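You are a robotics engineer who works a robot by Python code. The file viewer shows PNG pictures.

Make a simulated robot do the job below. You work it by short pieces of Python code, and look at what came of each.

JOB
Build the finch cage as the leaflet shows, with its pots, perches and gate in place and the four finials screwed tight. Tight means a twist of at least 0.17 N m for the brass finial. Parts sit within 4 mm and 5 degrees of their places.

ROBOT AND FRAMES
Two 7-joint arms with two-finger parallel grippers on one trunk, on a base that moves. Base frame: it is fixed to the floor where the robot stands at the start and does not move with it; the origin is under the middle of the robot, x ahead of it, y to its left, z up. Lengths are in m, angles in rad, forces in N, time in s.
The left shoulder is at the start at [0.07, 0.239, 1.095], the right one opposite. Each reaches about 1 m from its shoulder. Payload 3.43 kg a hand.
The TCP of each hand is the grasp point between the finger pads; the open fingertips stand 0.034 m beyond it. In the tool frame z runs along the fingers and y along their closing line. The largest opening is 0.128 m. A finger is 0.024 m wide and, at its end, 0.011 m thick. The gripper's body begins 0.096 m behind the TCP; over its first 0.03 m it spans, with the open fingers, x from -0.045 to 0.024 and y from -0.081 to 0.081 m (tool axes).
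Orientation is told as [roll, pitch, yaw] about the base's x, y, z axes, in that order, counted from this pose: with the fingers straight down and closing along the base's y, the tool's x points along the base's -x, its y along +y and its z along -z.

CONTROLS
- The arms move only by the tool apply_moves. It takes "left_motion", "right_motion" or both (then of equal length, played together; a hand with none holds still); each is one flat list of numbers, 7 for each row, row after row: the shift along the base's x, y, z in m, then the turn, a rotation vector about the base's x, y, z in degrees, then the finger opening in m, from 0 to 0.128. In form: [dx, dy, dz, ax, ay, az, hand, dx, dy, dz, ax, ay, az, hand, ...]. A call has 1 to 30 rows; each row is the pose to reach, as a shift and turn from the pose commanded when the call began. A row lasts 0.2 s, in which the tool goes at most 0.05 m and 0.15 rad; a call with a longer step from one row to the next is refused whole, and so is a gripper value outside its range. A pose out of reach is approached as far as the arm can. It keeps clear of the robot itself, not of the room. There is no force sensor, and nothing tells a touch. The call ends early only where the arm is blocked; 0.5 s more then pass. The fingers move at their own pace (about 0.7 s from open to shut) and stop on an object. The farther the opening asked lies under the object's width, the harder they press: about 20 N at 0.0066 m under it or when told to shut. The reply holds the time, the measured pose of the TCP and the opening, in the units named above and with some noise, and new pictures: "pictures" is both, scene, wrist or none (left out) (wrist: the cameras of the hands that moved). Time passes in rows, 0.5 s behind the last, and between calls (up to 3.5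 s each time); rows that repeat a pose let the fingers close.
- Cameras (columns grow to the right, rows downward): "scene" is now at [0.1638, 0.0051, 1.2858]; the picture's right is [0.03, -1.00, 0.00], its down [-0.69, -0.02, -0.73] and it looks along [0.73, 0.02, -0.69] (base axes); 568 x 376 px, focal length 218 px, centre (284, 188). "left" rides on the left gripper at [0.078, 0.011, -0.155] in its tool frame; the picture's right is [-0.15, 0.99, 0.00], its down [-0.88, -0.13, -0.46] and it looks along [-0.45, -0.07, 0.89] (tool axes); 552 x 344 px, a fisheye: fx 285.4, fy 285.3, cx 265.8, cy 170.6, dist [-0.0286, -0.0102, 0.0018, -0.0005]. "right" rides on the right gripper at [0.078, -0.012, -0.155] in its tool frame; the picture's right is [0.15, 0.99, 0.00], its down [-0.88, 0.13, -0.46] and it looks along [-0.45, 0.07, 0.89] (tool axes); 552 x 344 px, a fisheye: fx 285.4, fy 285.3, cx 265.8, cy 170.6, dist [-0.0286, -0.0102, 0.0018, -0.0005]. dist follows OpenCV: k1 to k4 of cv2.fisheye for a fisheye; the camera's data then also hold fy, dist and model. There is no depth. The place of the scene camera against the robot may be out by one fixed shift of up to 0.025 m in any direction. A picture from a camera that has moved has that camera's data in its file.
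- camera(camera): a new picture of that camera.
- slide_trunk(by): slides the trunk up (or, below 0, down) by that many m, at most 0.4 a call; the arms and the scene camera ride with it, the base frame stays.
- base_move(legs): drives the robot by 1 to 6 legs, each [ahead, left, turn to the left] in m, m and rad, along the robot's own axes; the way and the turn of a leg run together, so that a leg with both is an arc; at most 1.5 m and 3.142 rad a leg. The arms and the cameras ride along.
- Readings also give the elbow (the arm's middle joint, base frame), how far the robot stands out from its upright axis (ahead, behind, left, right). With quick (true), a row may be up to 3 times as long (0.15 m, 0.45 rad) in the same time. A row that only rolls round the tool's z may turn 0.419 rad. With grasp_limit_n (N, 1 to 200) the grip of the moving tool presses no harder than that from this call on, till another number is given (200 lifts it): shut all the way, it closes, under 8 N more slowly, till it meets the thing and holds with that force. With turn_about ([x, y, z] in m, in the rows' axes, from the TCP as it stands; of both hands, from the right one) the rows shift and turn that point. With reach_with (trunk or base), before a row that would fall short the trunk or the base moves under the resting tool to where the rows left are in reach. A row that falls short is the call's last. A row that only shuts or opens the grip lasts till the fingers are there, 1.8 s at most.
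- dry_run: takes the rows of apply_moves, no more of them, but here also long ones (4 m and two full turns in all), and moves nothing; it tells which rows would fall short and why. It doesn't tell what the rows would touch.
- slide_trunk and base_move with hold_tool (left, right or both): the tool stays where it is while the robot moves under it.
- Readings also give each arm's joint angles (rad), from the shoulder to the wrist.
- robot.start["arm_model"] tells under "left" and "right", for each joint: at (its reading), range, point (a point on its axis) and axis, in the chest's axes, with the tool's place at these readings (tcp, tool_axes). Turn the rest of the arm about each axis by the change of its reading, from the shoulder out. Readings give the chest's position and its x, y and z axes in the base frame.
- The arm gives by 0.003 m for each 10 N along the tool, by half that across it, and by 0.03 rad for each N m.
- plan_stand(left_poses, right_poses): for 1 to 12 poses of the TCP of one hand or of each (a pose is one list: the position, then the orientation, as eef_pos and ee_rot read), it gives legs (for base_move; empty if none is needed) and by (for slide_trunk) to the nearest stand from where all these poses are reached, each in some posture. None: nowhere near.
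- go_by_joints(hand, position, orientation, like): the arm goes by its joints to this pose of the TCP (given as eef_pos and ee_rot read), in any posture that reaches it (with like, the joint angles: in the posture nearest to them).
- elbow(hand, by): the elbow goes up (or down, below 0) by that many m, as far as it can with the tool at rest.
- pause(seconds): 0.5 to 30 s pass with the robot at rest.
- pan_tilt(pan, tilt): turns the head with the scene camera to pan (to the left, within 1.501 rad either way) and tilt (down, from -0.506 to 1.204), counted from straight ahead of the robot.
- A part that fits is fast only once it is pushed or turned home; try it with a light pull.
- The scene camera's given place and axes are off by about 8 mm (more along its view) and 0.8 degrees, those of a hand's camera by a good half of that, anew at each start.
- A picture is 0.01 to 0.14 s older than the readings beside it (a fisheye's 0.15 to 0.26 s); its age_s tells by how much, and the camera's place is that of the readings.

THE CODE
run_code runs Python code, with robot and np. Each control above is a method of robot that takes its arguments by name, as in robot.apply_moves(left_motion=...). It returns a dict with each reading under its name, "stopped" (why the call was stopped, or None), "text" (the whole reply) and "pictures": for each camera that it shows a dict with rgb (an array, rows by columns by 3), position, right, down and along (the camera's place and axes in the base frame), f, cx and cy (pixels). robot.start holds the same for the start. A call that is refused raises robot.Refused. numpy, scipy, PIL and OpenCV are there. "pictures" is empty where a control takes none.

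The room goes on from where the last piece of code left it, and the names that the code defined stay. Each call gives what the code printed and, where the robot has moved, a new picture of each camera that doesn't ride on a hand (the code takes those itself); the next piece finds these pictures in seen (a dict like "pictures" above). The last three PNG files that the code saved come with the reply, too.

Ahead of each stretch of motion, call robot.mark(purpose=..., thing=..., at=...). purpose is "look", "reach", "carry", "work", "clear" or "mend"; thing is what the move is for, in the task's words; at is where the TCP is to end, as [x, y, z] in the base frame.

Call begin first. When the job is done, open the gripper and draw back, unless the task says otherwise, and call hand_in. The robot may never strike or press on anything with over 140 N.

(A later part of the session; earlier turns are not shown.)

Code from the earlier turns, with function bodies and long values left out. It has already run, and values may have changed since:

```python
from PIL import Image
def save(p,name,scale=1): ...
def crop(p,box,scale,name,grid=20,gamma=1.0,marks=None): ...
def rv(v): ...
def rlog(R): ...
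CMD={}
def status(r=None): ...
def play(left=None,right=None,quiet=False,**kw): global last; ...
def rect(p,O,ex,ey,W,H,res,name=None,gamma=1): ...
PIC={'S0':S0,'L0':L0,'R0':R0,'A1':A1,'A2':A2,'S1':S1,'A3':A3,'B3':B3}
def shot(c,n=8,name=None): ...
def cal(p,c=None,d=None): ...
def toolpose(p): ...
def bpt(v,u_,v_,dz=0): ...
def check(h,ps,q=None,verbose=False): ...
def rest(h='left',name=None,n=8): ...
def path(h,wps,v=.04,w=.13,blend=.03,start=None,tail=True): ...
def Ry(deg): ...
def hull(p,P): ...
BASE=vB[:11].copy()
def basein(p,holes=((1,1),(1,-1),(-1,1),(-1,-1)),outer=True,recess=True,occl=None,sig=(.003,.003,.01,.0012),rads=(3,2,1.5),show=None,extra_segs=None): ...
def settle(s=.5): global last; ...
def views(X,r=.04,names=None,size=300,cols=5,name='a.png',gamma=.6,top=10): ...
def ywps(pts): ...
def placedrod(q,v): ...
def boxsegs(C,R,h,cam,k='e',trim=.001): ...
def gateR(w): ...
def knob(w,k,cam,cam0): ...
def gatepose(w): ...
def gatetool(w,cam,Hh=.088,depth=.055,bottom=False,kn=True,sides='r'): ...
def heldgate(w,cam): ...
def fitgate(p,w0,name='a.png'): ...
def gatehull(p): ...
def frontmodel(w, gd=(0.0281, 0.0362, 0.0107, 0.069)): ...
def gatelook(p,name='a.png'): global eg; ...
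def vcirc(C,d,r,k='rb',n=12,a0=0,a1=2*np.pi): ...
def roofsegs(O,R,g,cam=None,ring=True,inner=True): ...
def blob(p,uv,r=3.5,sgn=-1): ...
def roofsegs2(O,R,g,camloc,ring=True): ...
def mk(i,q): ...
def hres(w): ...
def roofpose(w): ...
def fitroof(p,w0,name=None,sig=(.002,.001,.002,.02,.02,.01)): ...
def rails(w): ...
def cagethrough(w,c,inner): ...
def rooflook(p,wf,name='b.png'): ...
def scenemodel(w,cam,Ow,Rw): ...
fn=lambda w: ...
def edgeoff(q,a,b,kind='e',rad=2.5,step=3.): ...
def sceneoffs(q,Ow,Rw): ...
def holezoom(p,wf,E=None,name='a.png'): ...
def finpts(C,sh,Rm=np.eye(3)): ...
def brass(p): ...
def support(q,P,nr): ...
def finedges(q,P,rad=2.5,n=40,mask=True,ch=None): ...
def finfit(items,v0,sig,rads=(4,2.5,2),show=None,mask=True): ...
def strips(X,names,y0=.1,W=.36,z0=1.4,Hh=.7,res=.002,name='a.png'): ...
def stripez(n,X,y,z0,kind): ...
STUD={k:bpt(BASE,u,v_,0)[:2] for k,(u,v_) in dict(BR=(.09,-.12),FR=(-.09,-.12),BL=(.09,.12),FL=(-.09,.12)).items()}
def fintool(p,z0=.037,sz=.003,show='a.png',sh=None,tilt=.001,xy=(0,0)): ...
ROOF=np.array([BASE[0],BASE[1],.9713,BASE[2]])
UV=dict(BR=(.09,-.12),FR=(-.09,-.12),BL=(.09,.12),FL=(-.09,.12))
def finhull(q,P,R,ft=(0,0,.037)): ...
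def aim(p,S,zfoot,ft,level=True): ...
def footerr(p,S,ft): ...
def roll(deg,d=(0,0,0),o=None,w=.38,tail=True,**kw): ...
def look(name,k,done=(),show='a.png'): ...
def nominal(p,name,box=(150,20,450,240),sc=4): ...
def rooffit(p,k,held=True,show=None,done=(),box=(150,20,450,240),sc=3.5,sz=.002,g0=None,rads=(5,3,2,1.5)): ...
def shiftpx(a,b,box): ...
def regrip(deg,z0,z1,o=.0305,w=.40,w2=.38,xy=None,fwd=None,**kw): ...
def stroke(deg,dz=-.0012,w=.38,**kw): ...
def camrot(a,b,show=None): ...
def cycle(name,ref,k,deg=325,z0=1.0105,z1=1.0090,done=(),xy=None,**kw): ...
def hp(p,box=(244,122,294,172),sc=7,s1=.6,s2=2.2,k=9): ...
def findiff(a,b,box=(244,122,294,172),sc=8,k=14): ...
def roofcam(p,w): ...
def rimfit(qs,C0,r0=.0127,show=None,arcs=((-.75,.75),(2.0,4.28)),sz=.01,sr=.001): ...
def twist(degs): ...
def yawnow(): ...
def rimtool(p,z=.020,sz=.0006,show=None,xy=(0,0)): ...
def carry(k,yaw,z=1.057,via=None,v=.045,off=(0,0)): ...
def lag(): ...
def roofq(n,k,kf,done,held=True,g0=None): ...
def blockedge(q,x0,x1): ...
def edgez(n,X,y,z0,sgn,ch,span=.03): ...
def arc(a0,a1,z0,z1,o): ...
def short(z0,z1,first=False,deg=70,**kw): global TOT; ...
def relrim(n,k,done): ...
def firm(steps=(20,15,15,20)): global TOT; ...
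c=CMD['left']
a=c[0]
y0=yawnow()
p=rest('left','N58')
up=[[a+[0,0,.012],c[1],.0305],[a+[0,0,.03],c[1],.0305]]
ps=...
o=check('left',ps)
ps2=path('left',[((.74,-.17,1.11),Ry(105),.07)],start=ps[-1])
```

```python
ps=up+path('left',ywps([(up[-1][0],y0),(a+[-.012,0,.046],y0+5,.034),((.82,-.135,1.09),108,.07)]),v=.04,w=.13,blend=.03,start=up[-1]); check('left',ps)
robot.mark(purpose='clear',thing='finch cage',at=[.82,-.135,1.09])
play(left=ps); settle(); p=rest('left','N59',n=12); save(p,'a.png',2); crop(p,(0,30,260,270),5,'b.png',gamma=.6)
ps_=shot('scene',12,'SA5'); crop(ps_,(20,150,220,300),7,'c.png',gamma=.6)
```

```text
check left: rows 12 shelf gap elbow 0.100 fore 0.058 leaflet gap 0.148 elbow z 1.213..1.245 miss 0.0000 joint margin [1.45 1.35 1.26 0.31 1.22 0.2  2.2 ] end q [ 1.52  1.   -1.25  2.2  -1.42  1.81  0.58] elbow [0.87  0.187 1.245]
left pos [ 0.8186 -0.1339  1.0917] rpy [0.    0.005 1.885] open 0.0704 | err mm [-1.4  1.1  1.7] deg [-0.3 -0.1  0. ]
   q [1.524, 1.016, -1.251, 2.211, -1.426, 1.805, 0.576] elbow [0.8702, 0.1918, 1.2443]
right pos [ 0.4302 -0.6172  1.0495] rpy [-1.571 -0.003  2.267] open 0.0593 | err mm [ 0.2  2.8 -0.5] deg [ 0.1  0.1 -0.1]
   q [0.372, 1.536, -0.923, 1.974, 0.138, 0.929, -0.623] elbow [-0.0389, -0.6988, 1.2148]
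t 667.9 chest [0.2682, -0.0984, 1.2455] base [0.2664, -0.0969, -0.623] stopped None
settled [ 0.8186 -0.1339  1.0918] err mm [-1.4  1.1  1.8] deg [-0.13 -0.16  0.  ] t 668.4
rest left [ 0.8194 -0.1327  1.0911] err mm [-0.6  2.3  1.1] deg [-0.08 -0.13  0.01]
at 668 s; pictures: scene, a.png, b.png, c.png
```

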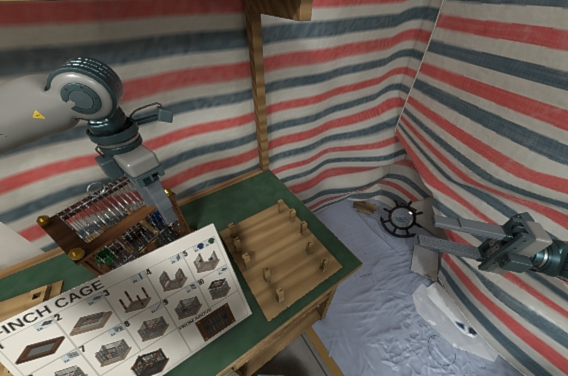

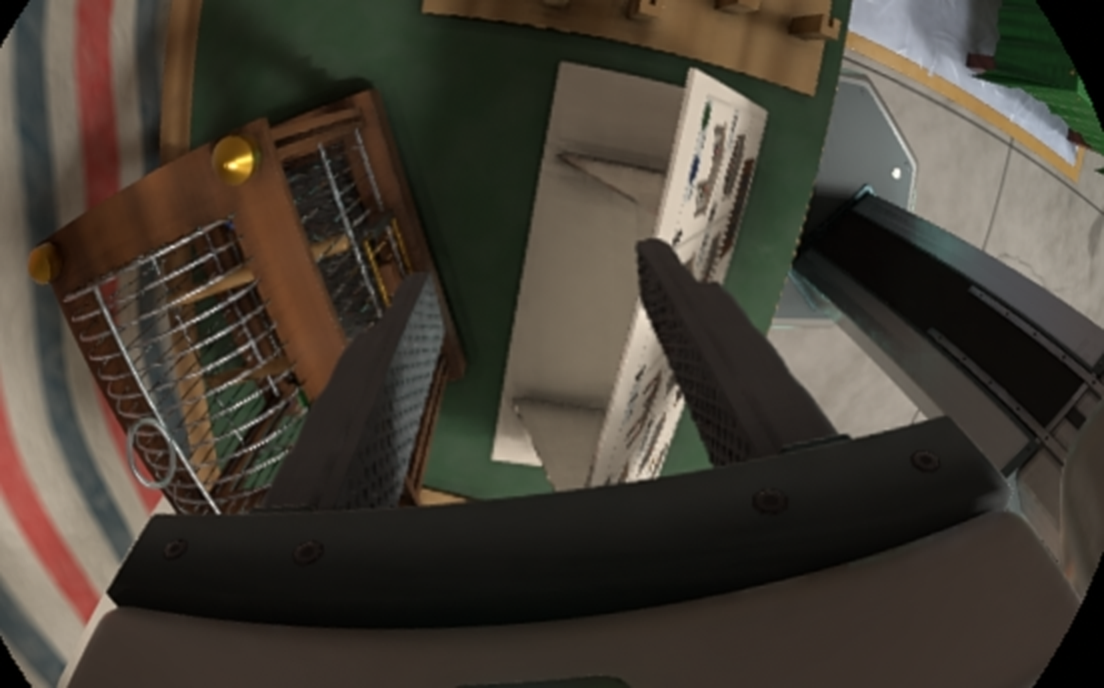

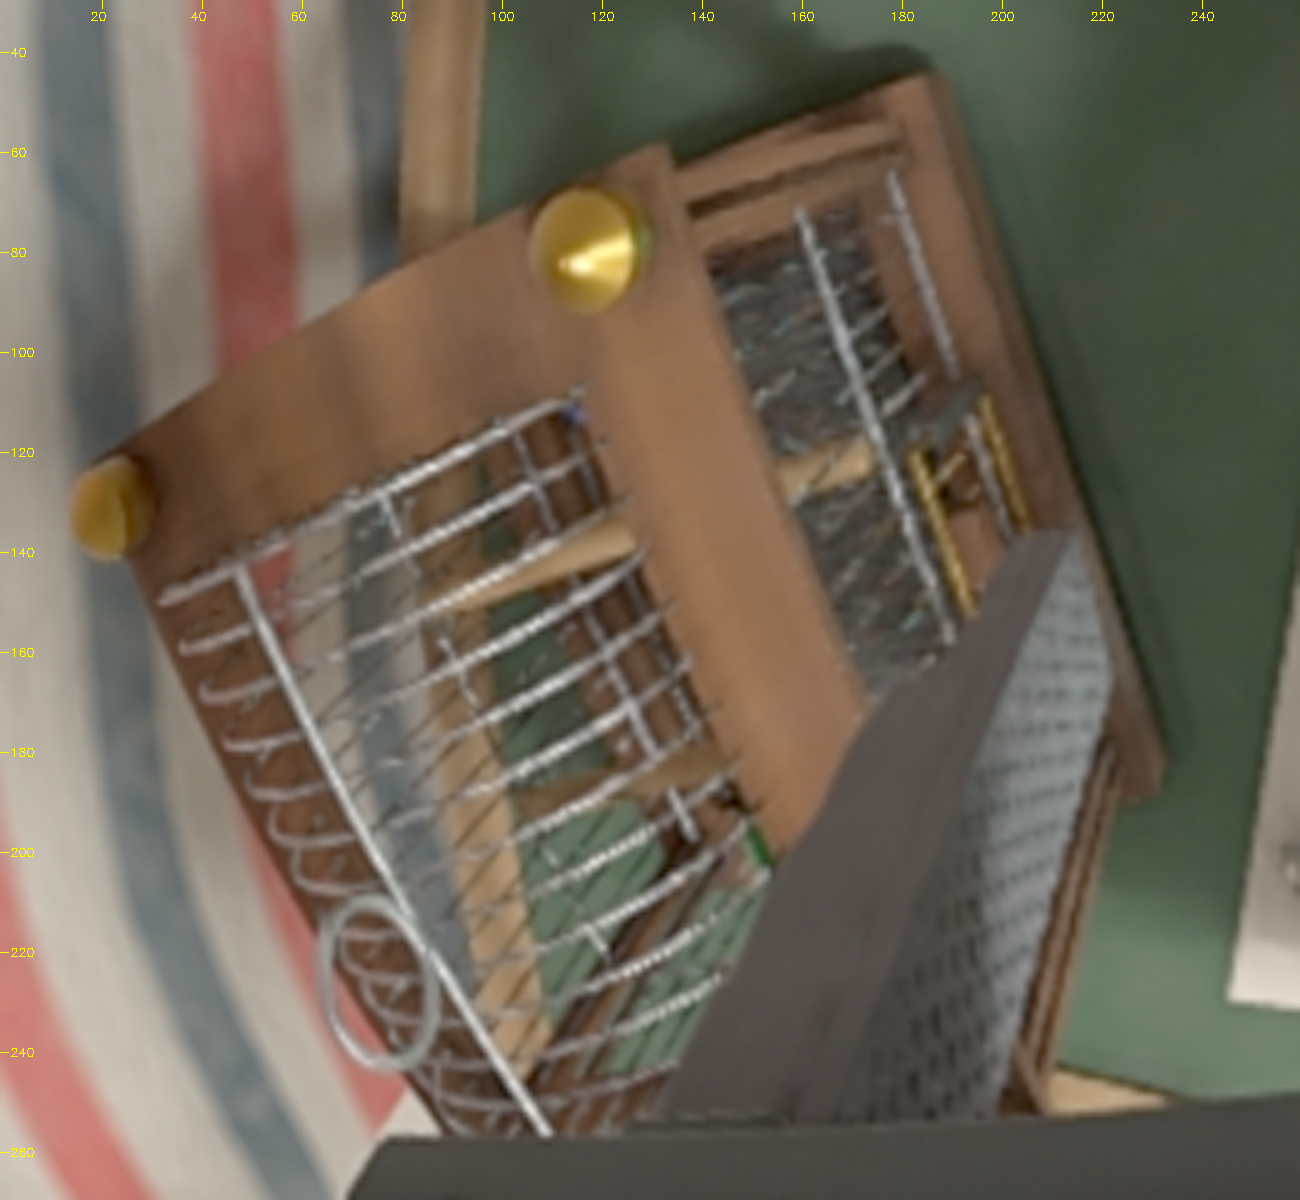

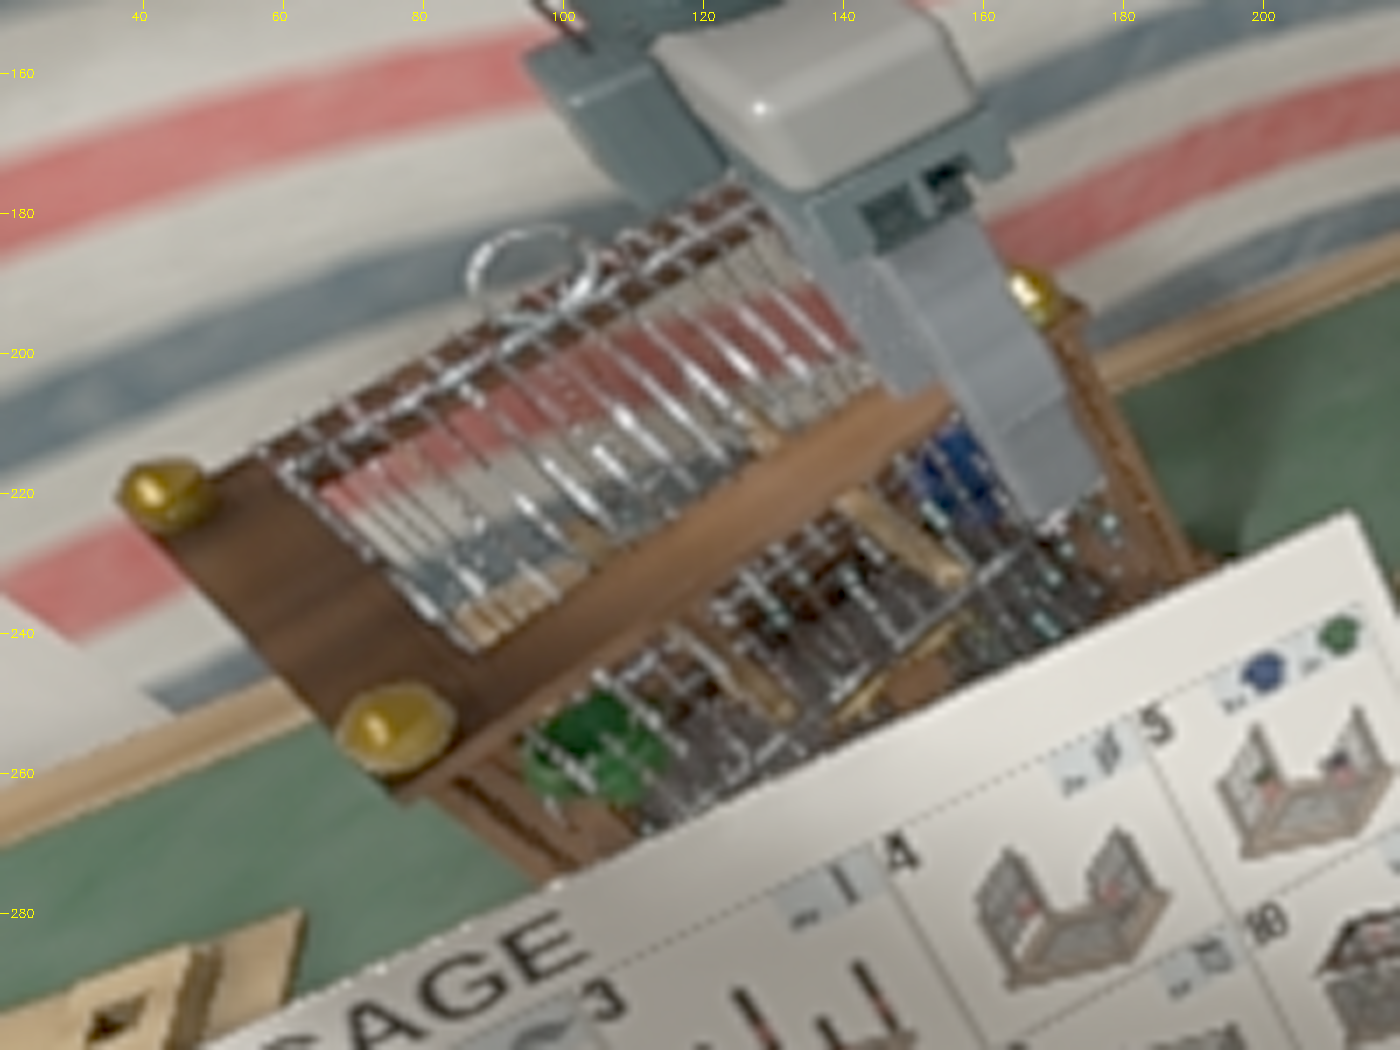

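```python
q=cal(p); P,R=toolpose(p)
Or=np.r_[ROOF[:3]]; Rr=rv([0,0,ROOF[3]])
occ=[hull(q,[Or+Rr@[u,v_,z] for u in (-.106,.106) for v_ in (-.136,.136) for z in (-.007,0)]+[Or+Rr@[u,v_,-.198] for u in (-.099,.099) for v_ in (-.129,.129)])]
Ob,Rb=basein(p,holes=(),recess=False,occl=occ)
w=rooffit(p,'FR',held=False,done=['FL','BL','BR','FR'],g0=np.r_[.9748,-.154,.9717],sz=.001); p['roof']=w
Oc=w[:3]-rv(w[3:6])@Rr@np.r_[UV['FR'],0]; print('roof centre in base frame mm',np.round(Rb.T@(Oc-Ob)*1e3,1),'yaw diff deg',round(np.degrees(rlog(Rb.T@rv(w[3:6])@Rr))[2],2))
q59=roofcam(p,w)
q58=roofq('N58','FR','FR',['FL','BL','BR'],g0=np.r_[.9748,-.153,.9717]); q55=roofcam(PIC['N55'],rooffit(PIC['N55'],'FR',done=['FL','BL','BR'],g0=np.r_[.9748,-.154,.9717],sz=.001))
print('FR'); rimfit([q59,q58],np.array([-.0015,.001,.0175]))
qb=dict(q59); qb['position']=q59['position']-np.r_[STUD['BR']-STUD['FR'],0]
print('BR'); rimfit([qb,roofq('N46','BR','BR',['FL','BL'])],np.array([-.001,.001,.0175]))
print('BL'); rimfit([roofq('N35','BL','BL',['FL']),roofq('N39','BR','BL',['FL','BL'],g0=np.r_[1.1395,-.0813,.972]),roofq('N40','BR','BL',['FL','BL'],g0=np.r_[1.1392,-.0835,.972])],np.array([0,0,.0175]))
ims=[]
for n in ('SA3','SA5'):
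    qq=cal(PIC[n]); ims.append(rect(qq,Or+Rr@[-.09,.17,.06],Rr@[0,-1,0],[0,0,-1],.34,.26,.0005,None,.6)[:520,:680])
for n in ('R9','N59'):
    qq=cal(PIC[n]); ims.append(rect(qq,Or+Rr@[-.09,.17,.03],Rr@[0,-1,0],[0,0,-1],.34,.26,.0005,None,.6)[:520,:680])
Image.fromarray(np.vstack([np.hstack(ims[:2]),np.hstack(ims[2:])])).save('a.png')
print(views(bpt(BASE,-.095,0,.04),r=.07,top=10,name='b.png',names=['H7','H8','H9','R9','R8','N59','N56','N57','N58','N34','N32']))
```

```text
n [25] med [0.16]
base seen d mm/deg [-0.68  0.84 -0.09  0.35] tilt mrad [0.2 0. ] sd [0.72 0.73 0.15 1.03]
roof: stud place [ 0.9739 -0.1526  0.9715] rot deg [ 0.06 -0.03 -0.05] sd mm [0.27 0.16 0.4 ] n 111 | in tool mm [  66.42 -140.55  119.93]
roof centre in base frame mm [  0.8  -0.8 197.9] yaw diff deg 0.03
roof: stud place [ 0.977  -0.152   0.9719] rot deg [-0.03 -0.01  0.52] sd mm [0.49 0.41 1.98] n 40 | in tool mm [-3.02 -2.72 38.13]
roof: stud place [ 0.9752 -0.1548  0.9716] rot deg [ 0.21 -0.11  0.01] sd mm [0.15 0.16 0.19] n 129 | in tool mm [-1.64  1.55 39.06]
FR
rim mm [-2.02 -0.26 19.32 12.04] sd [0.6  0.32 1.28 0.11]
BR
roof: stud place [ 1.1398 -0.0813  0.9727] rot deg [ 0.21 -0.1   0.12] sd mm [0.05 0.16 0.21] n 116 | in tool mm [-2.48  1.25 38.33]
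rim mm [-1.29  0.8  17.07 12.18] sd [0.22 0.16 0.43 0.09]
BL
roof: stud place [1.0431 0.1402 0.9722] rot deg [-0.05 -0.11 -0.23] sd mm [0.11 0.14 0.24] n 96 | in tool mm [ 0.5  -0.38 37.82]
roof: stud place [ 1.1394 -0.0813  0.9731] rot deg [-0.04  0.43 -0.  ] sd mm [0.11 0.1  0.46] n 144 | in tool mm [-3.05 -0.81 85.7 ]
roof: stud place [ 1.1392 -0.0835  0.9727] rot deg [-0.09  0.4  -0.01] sd mm [0.08 0.09 0.38] n 145 | in tool mm [ 0.84 -1.94 47.27]
rim mm [-0.93 -0.42 17.75 12.44] sd [0.14 0.17 0.26 0.07]
['H8', 'H7', 'N58', 'H9', 'N57', 'N56', 'N34', 'N32', 'R8', 'R9', 'N59']
at 668 s; pictures: a.png, b.png
```

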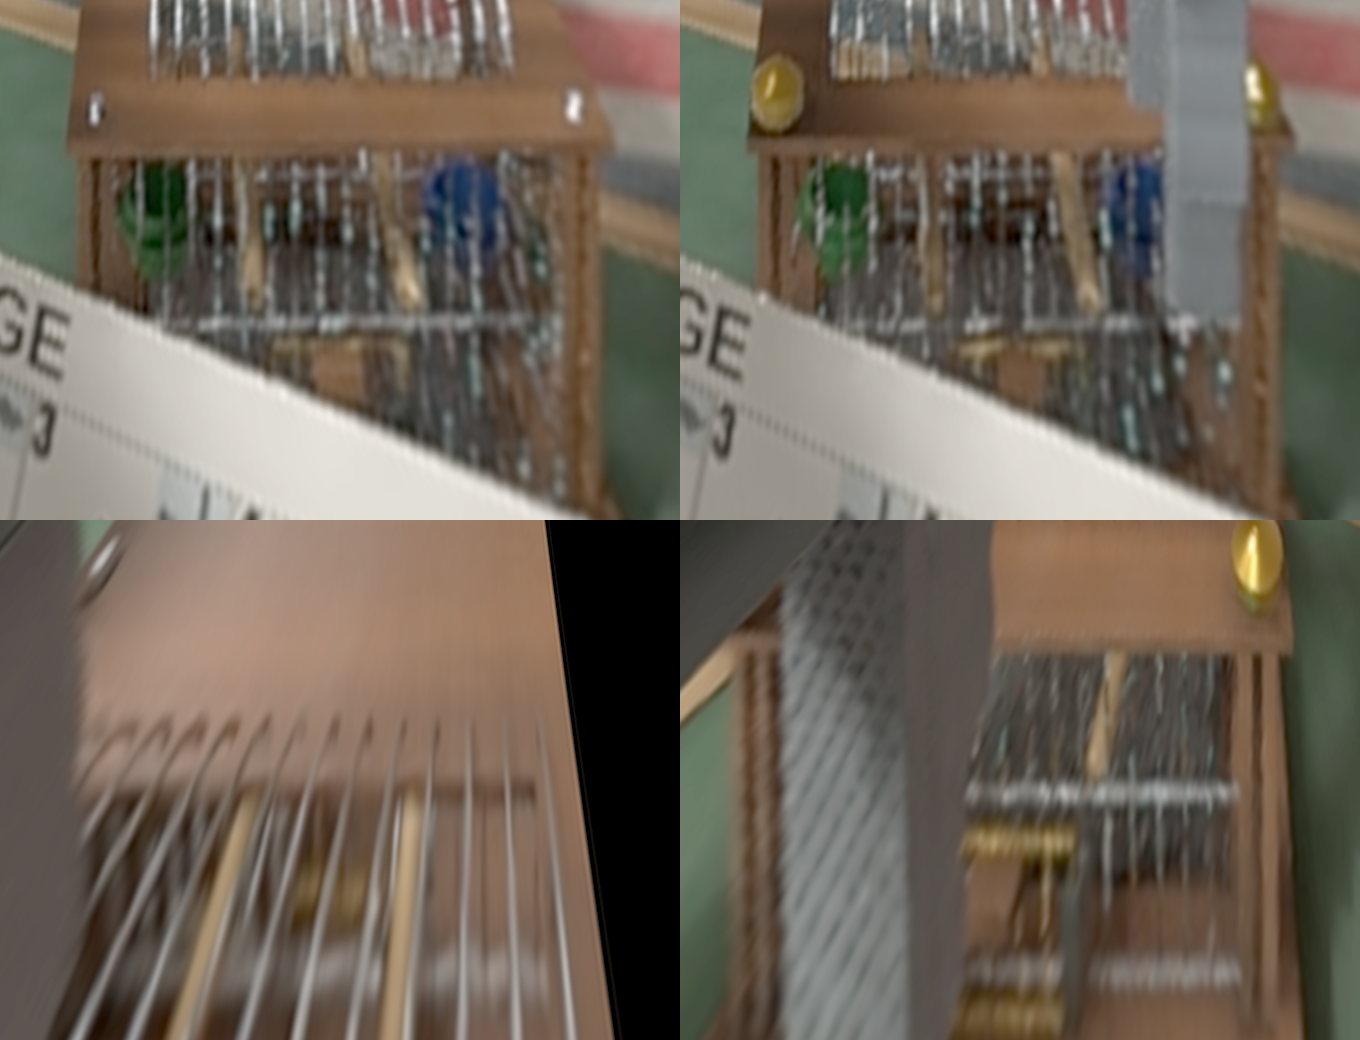

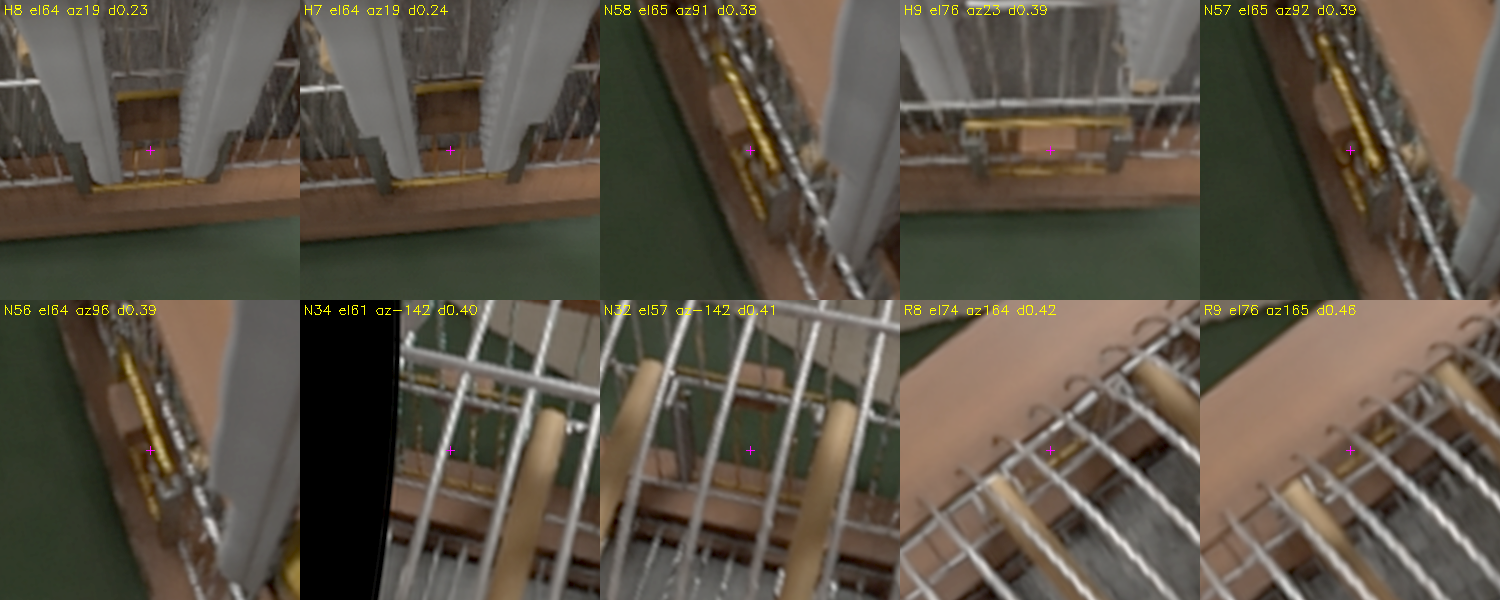

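```python
r=rimfit([q59,q55],np.array([-.0015,.001,.018]),show='a.png'); status()
```

```text
rim mm [-1.32  0.79 17.89 12.35] sd [0.18 0.14 0.37 0.08]
left pos [ 0.8186 -0.1339  1.0918] rpy [-0.002  0.003  1.885] open 0.0704 | err mm [-1.4  1.1  1.8] deg [-0.1 -0.2  0. ]
   q [1.524, 1.014, -1.251, 2.211, -1.426, 1.806, 0.576] elbow [0.8688, 0.192, 1.2417]
right pos [ 0.4301 -0.6172  1.0494] rpy [-1.571 -0.003  2.267] open 0.0593 | err mm [ 0.1  2.8 -0.6] deg [ 0.1  0.1 -0.1]
   q [0.372, 1.536, -0.923, 1.974, 0.138, 0.929, -0.623] elbow [-0.0389, -0.6988, 1.2148]
t 668.4 chest [0.2681, -0.0985, 1.2455] base [0.2664, -0.0969, -0.623] stopped None
at 668 s; pictures: a.png
```

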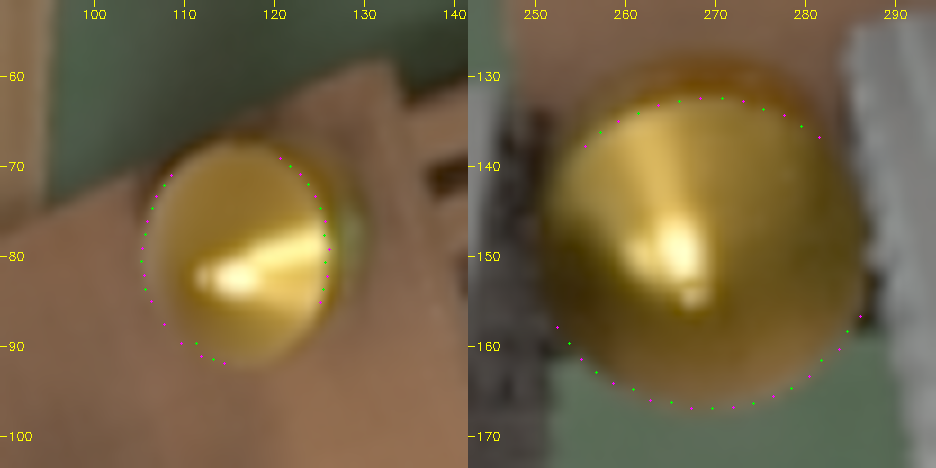

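Request:
hand_in()

```text
Handed in.
```

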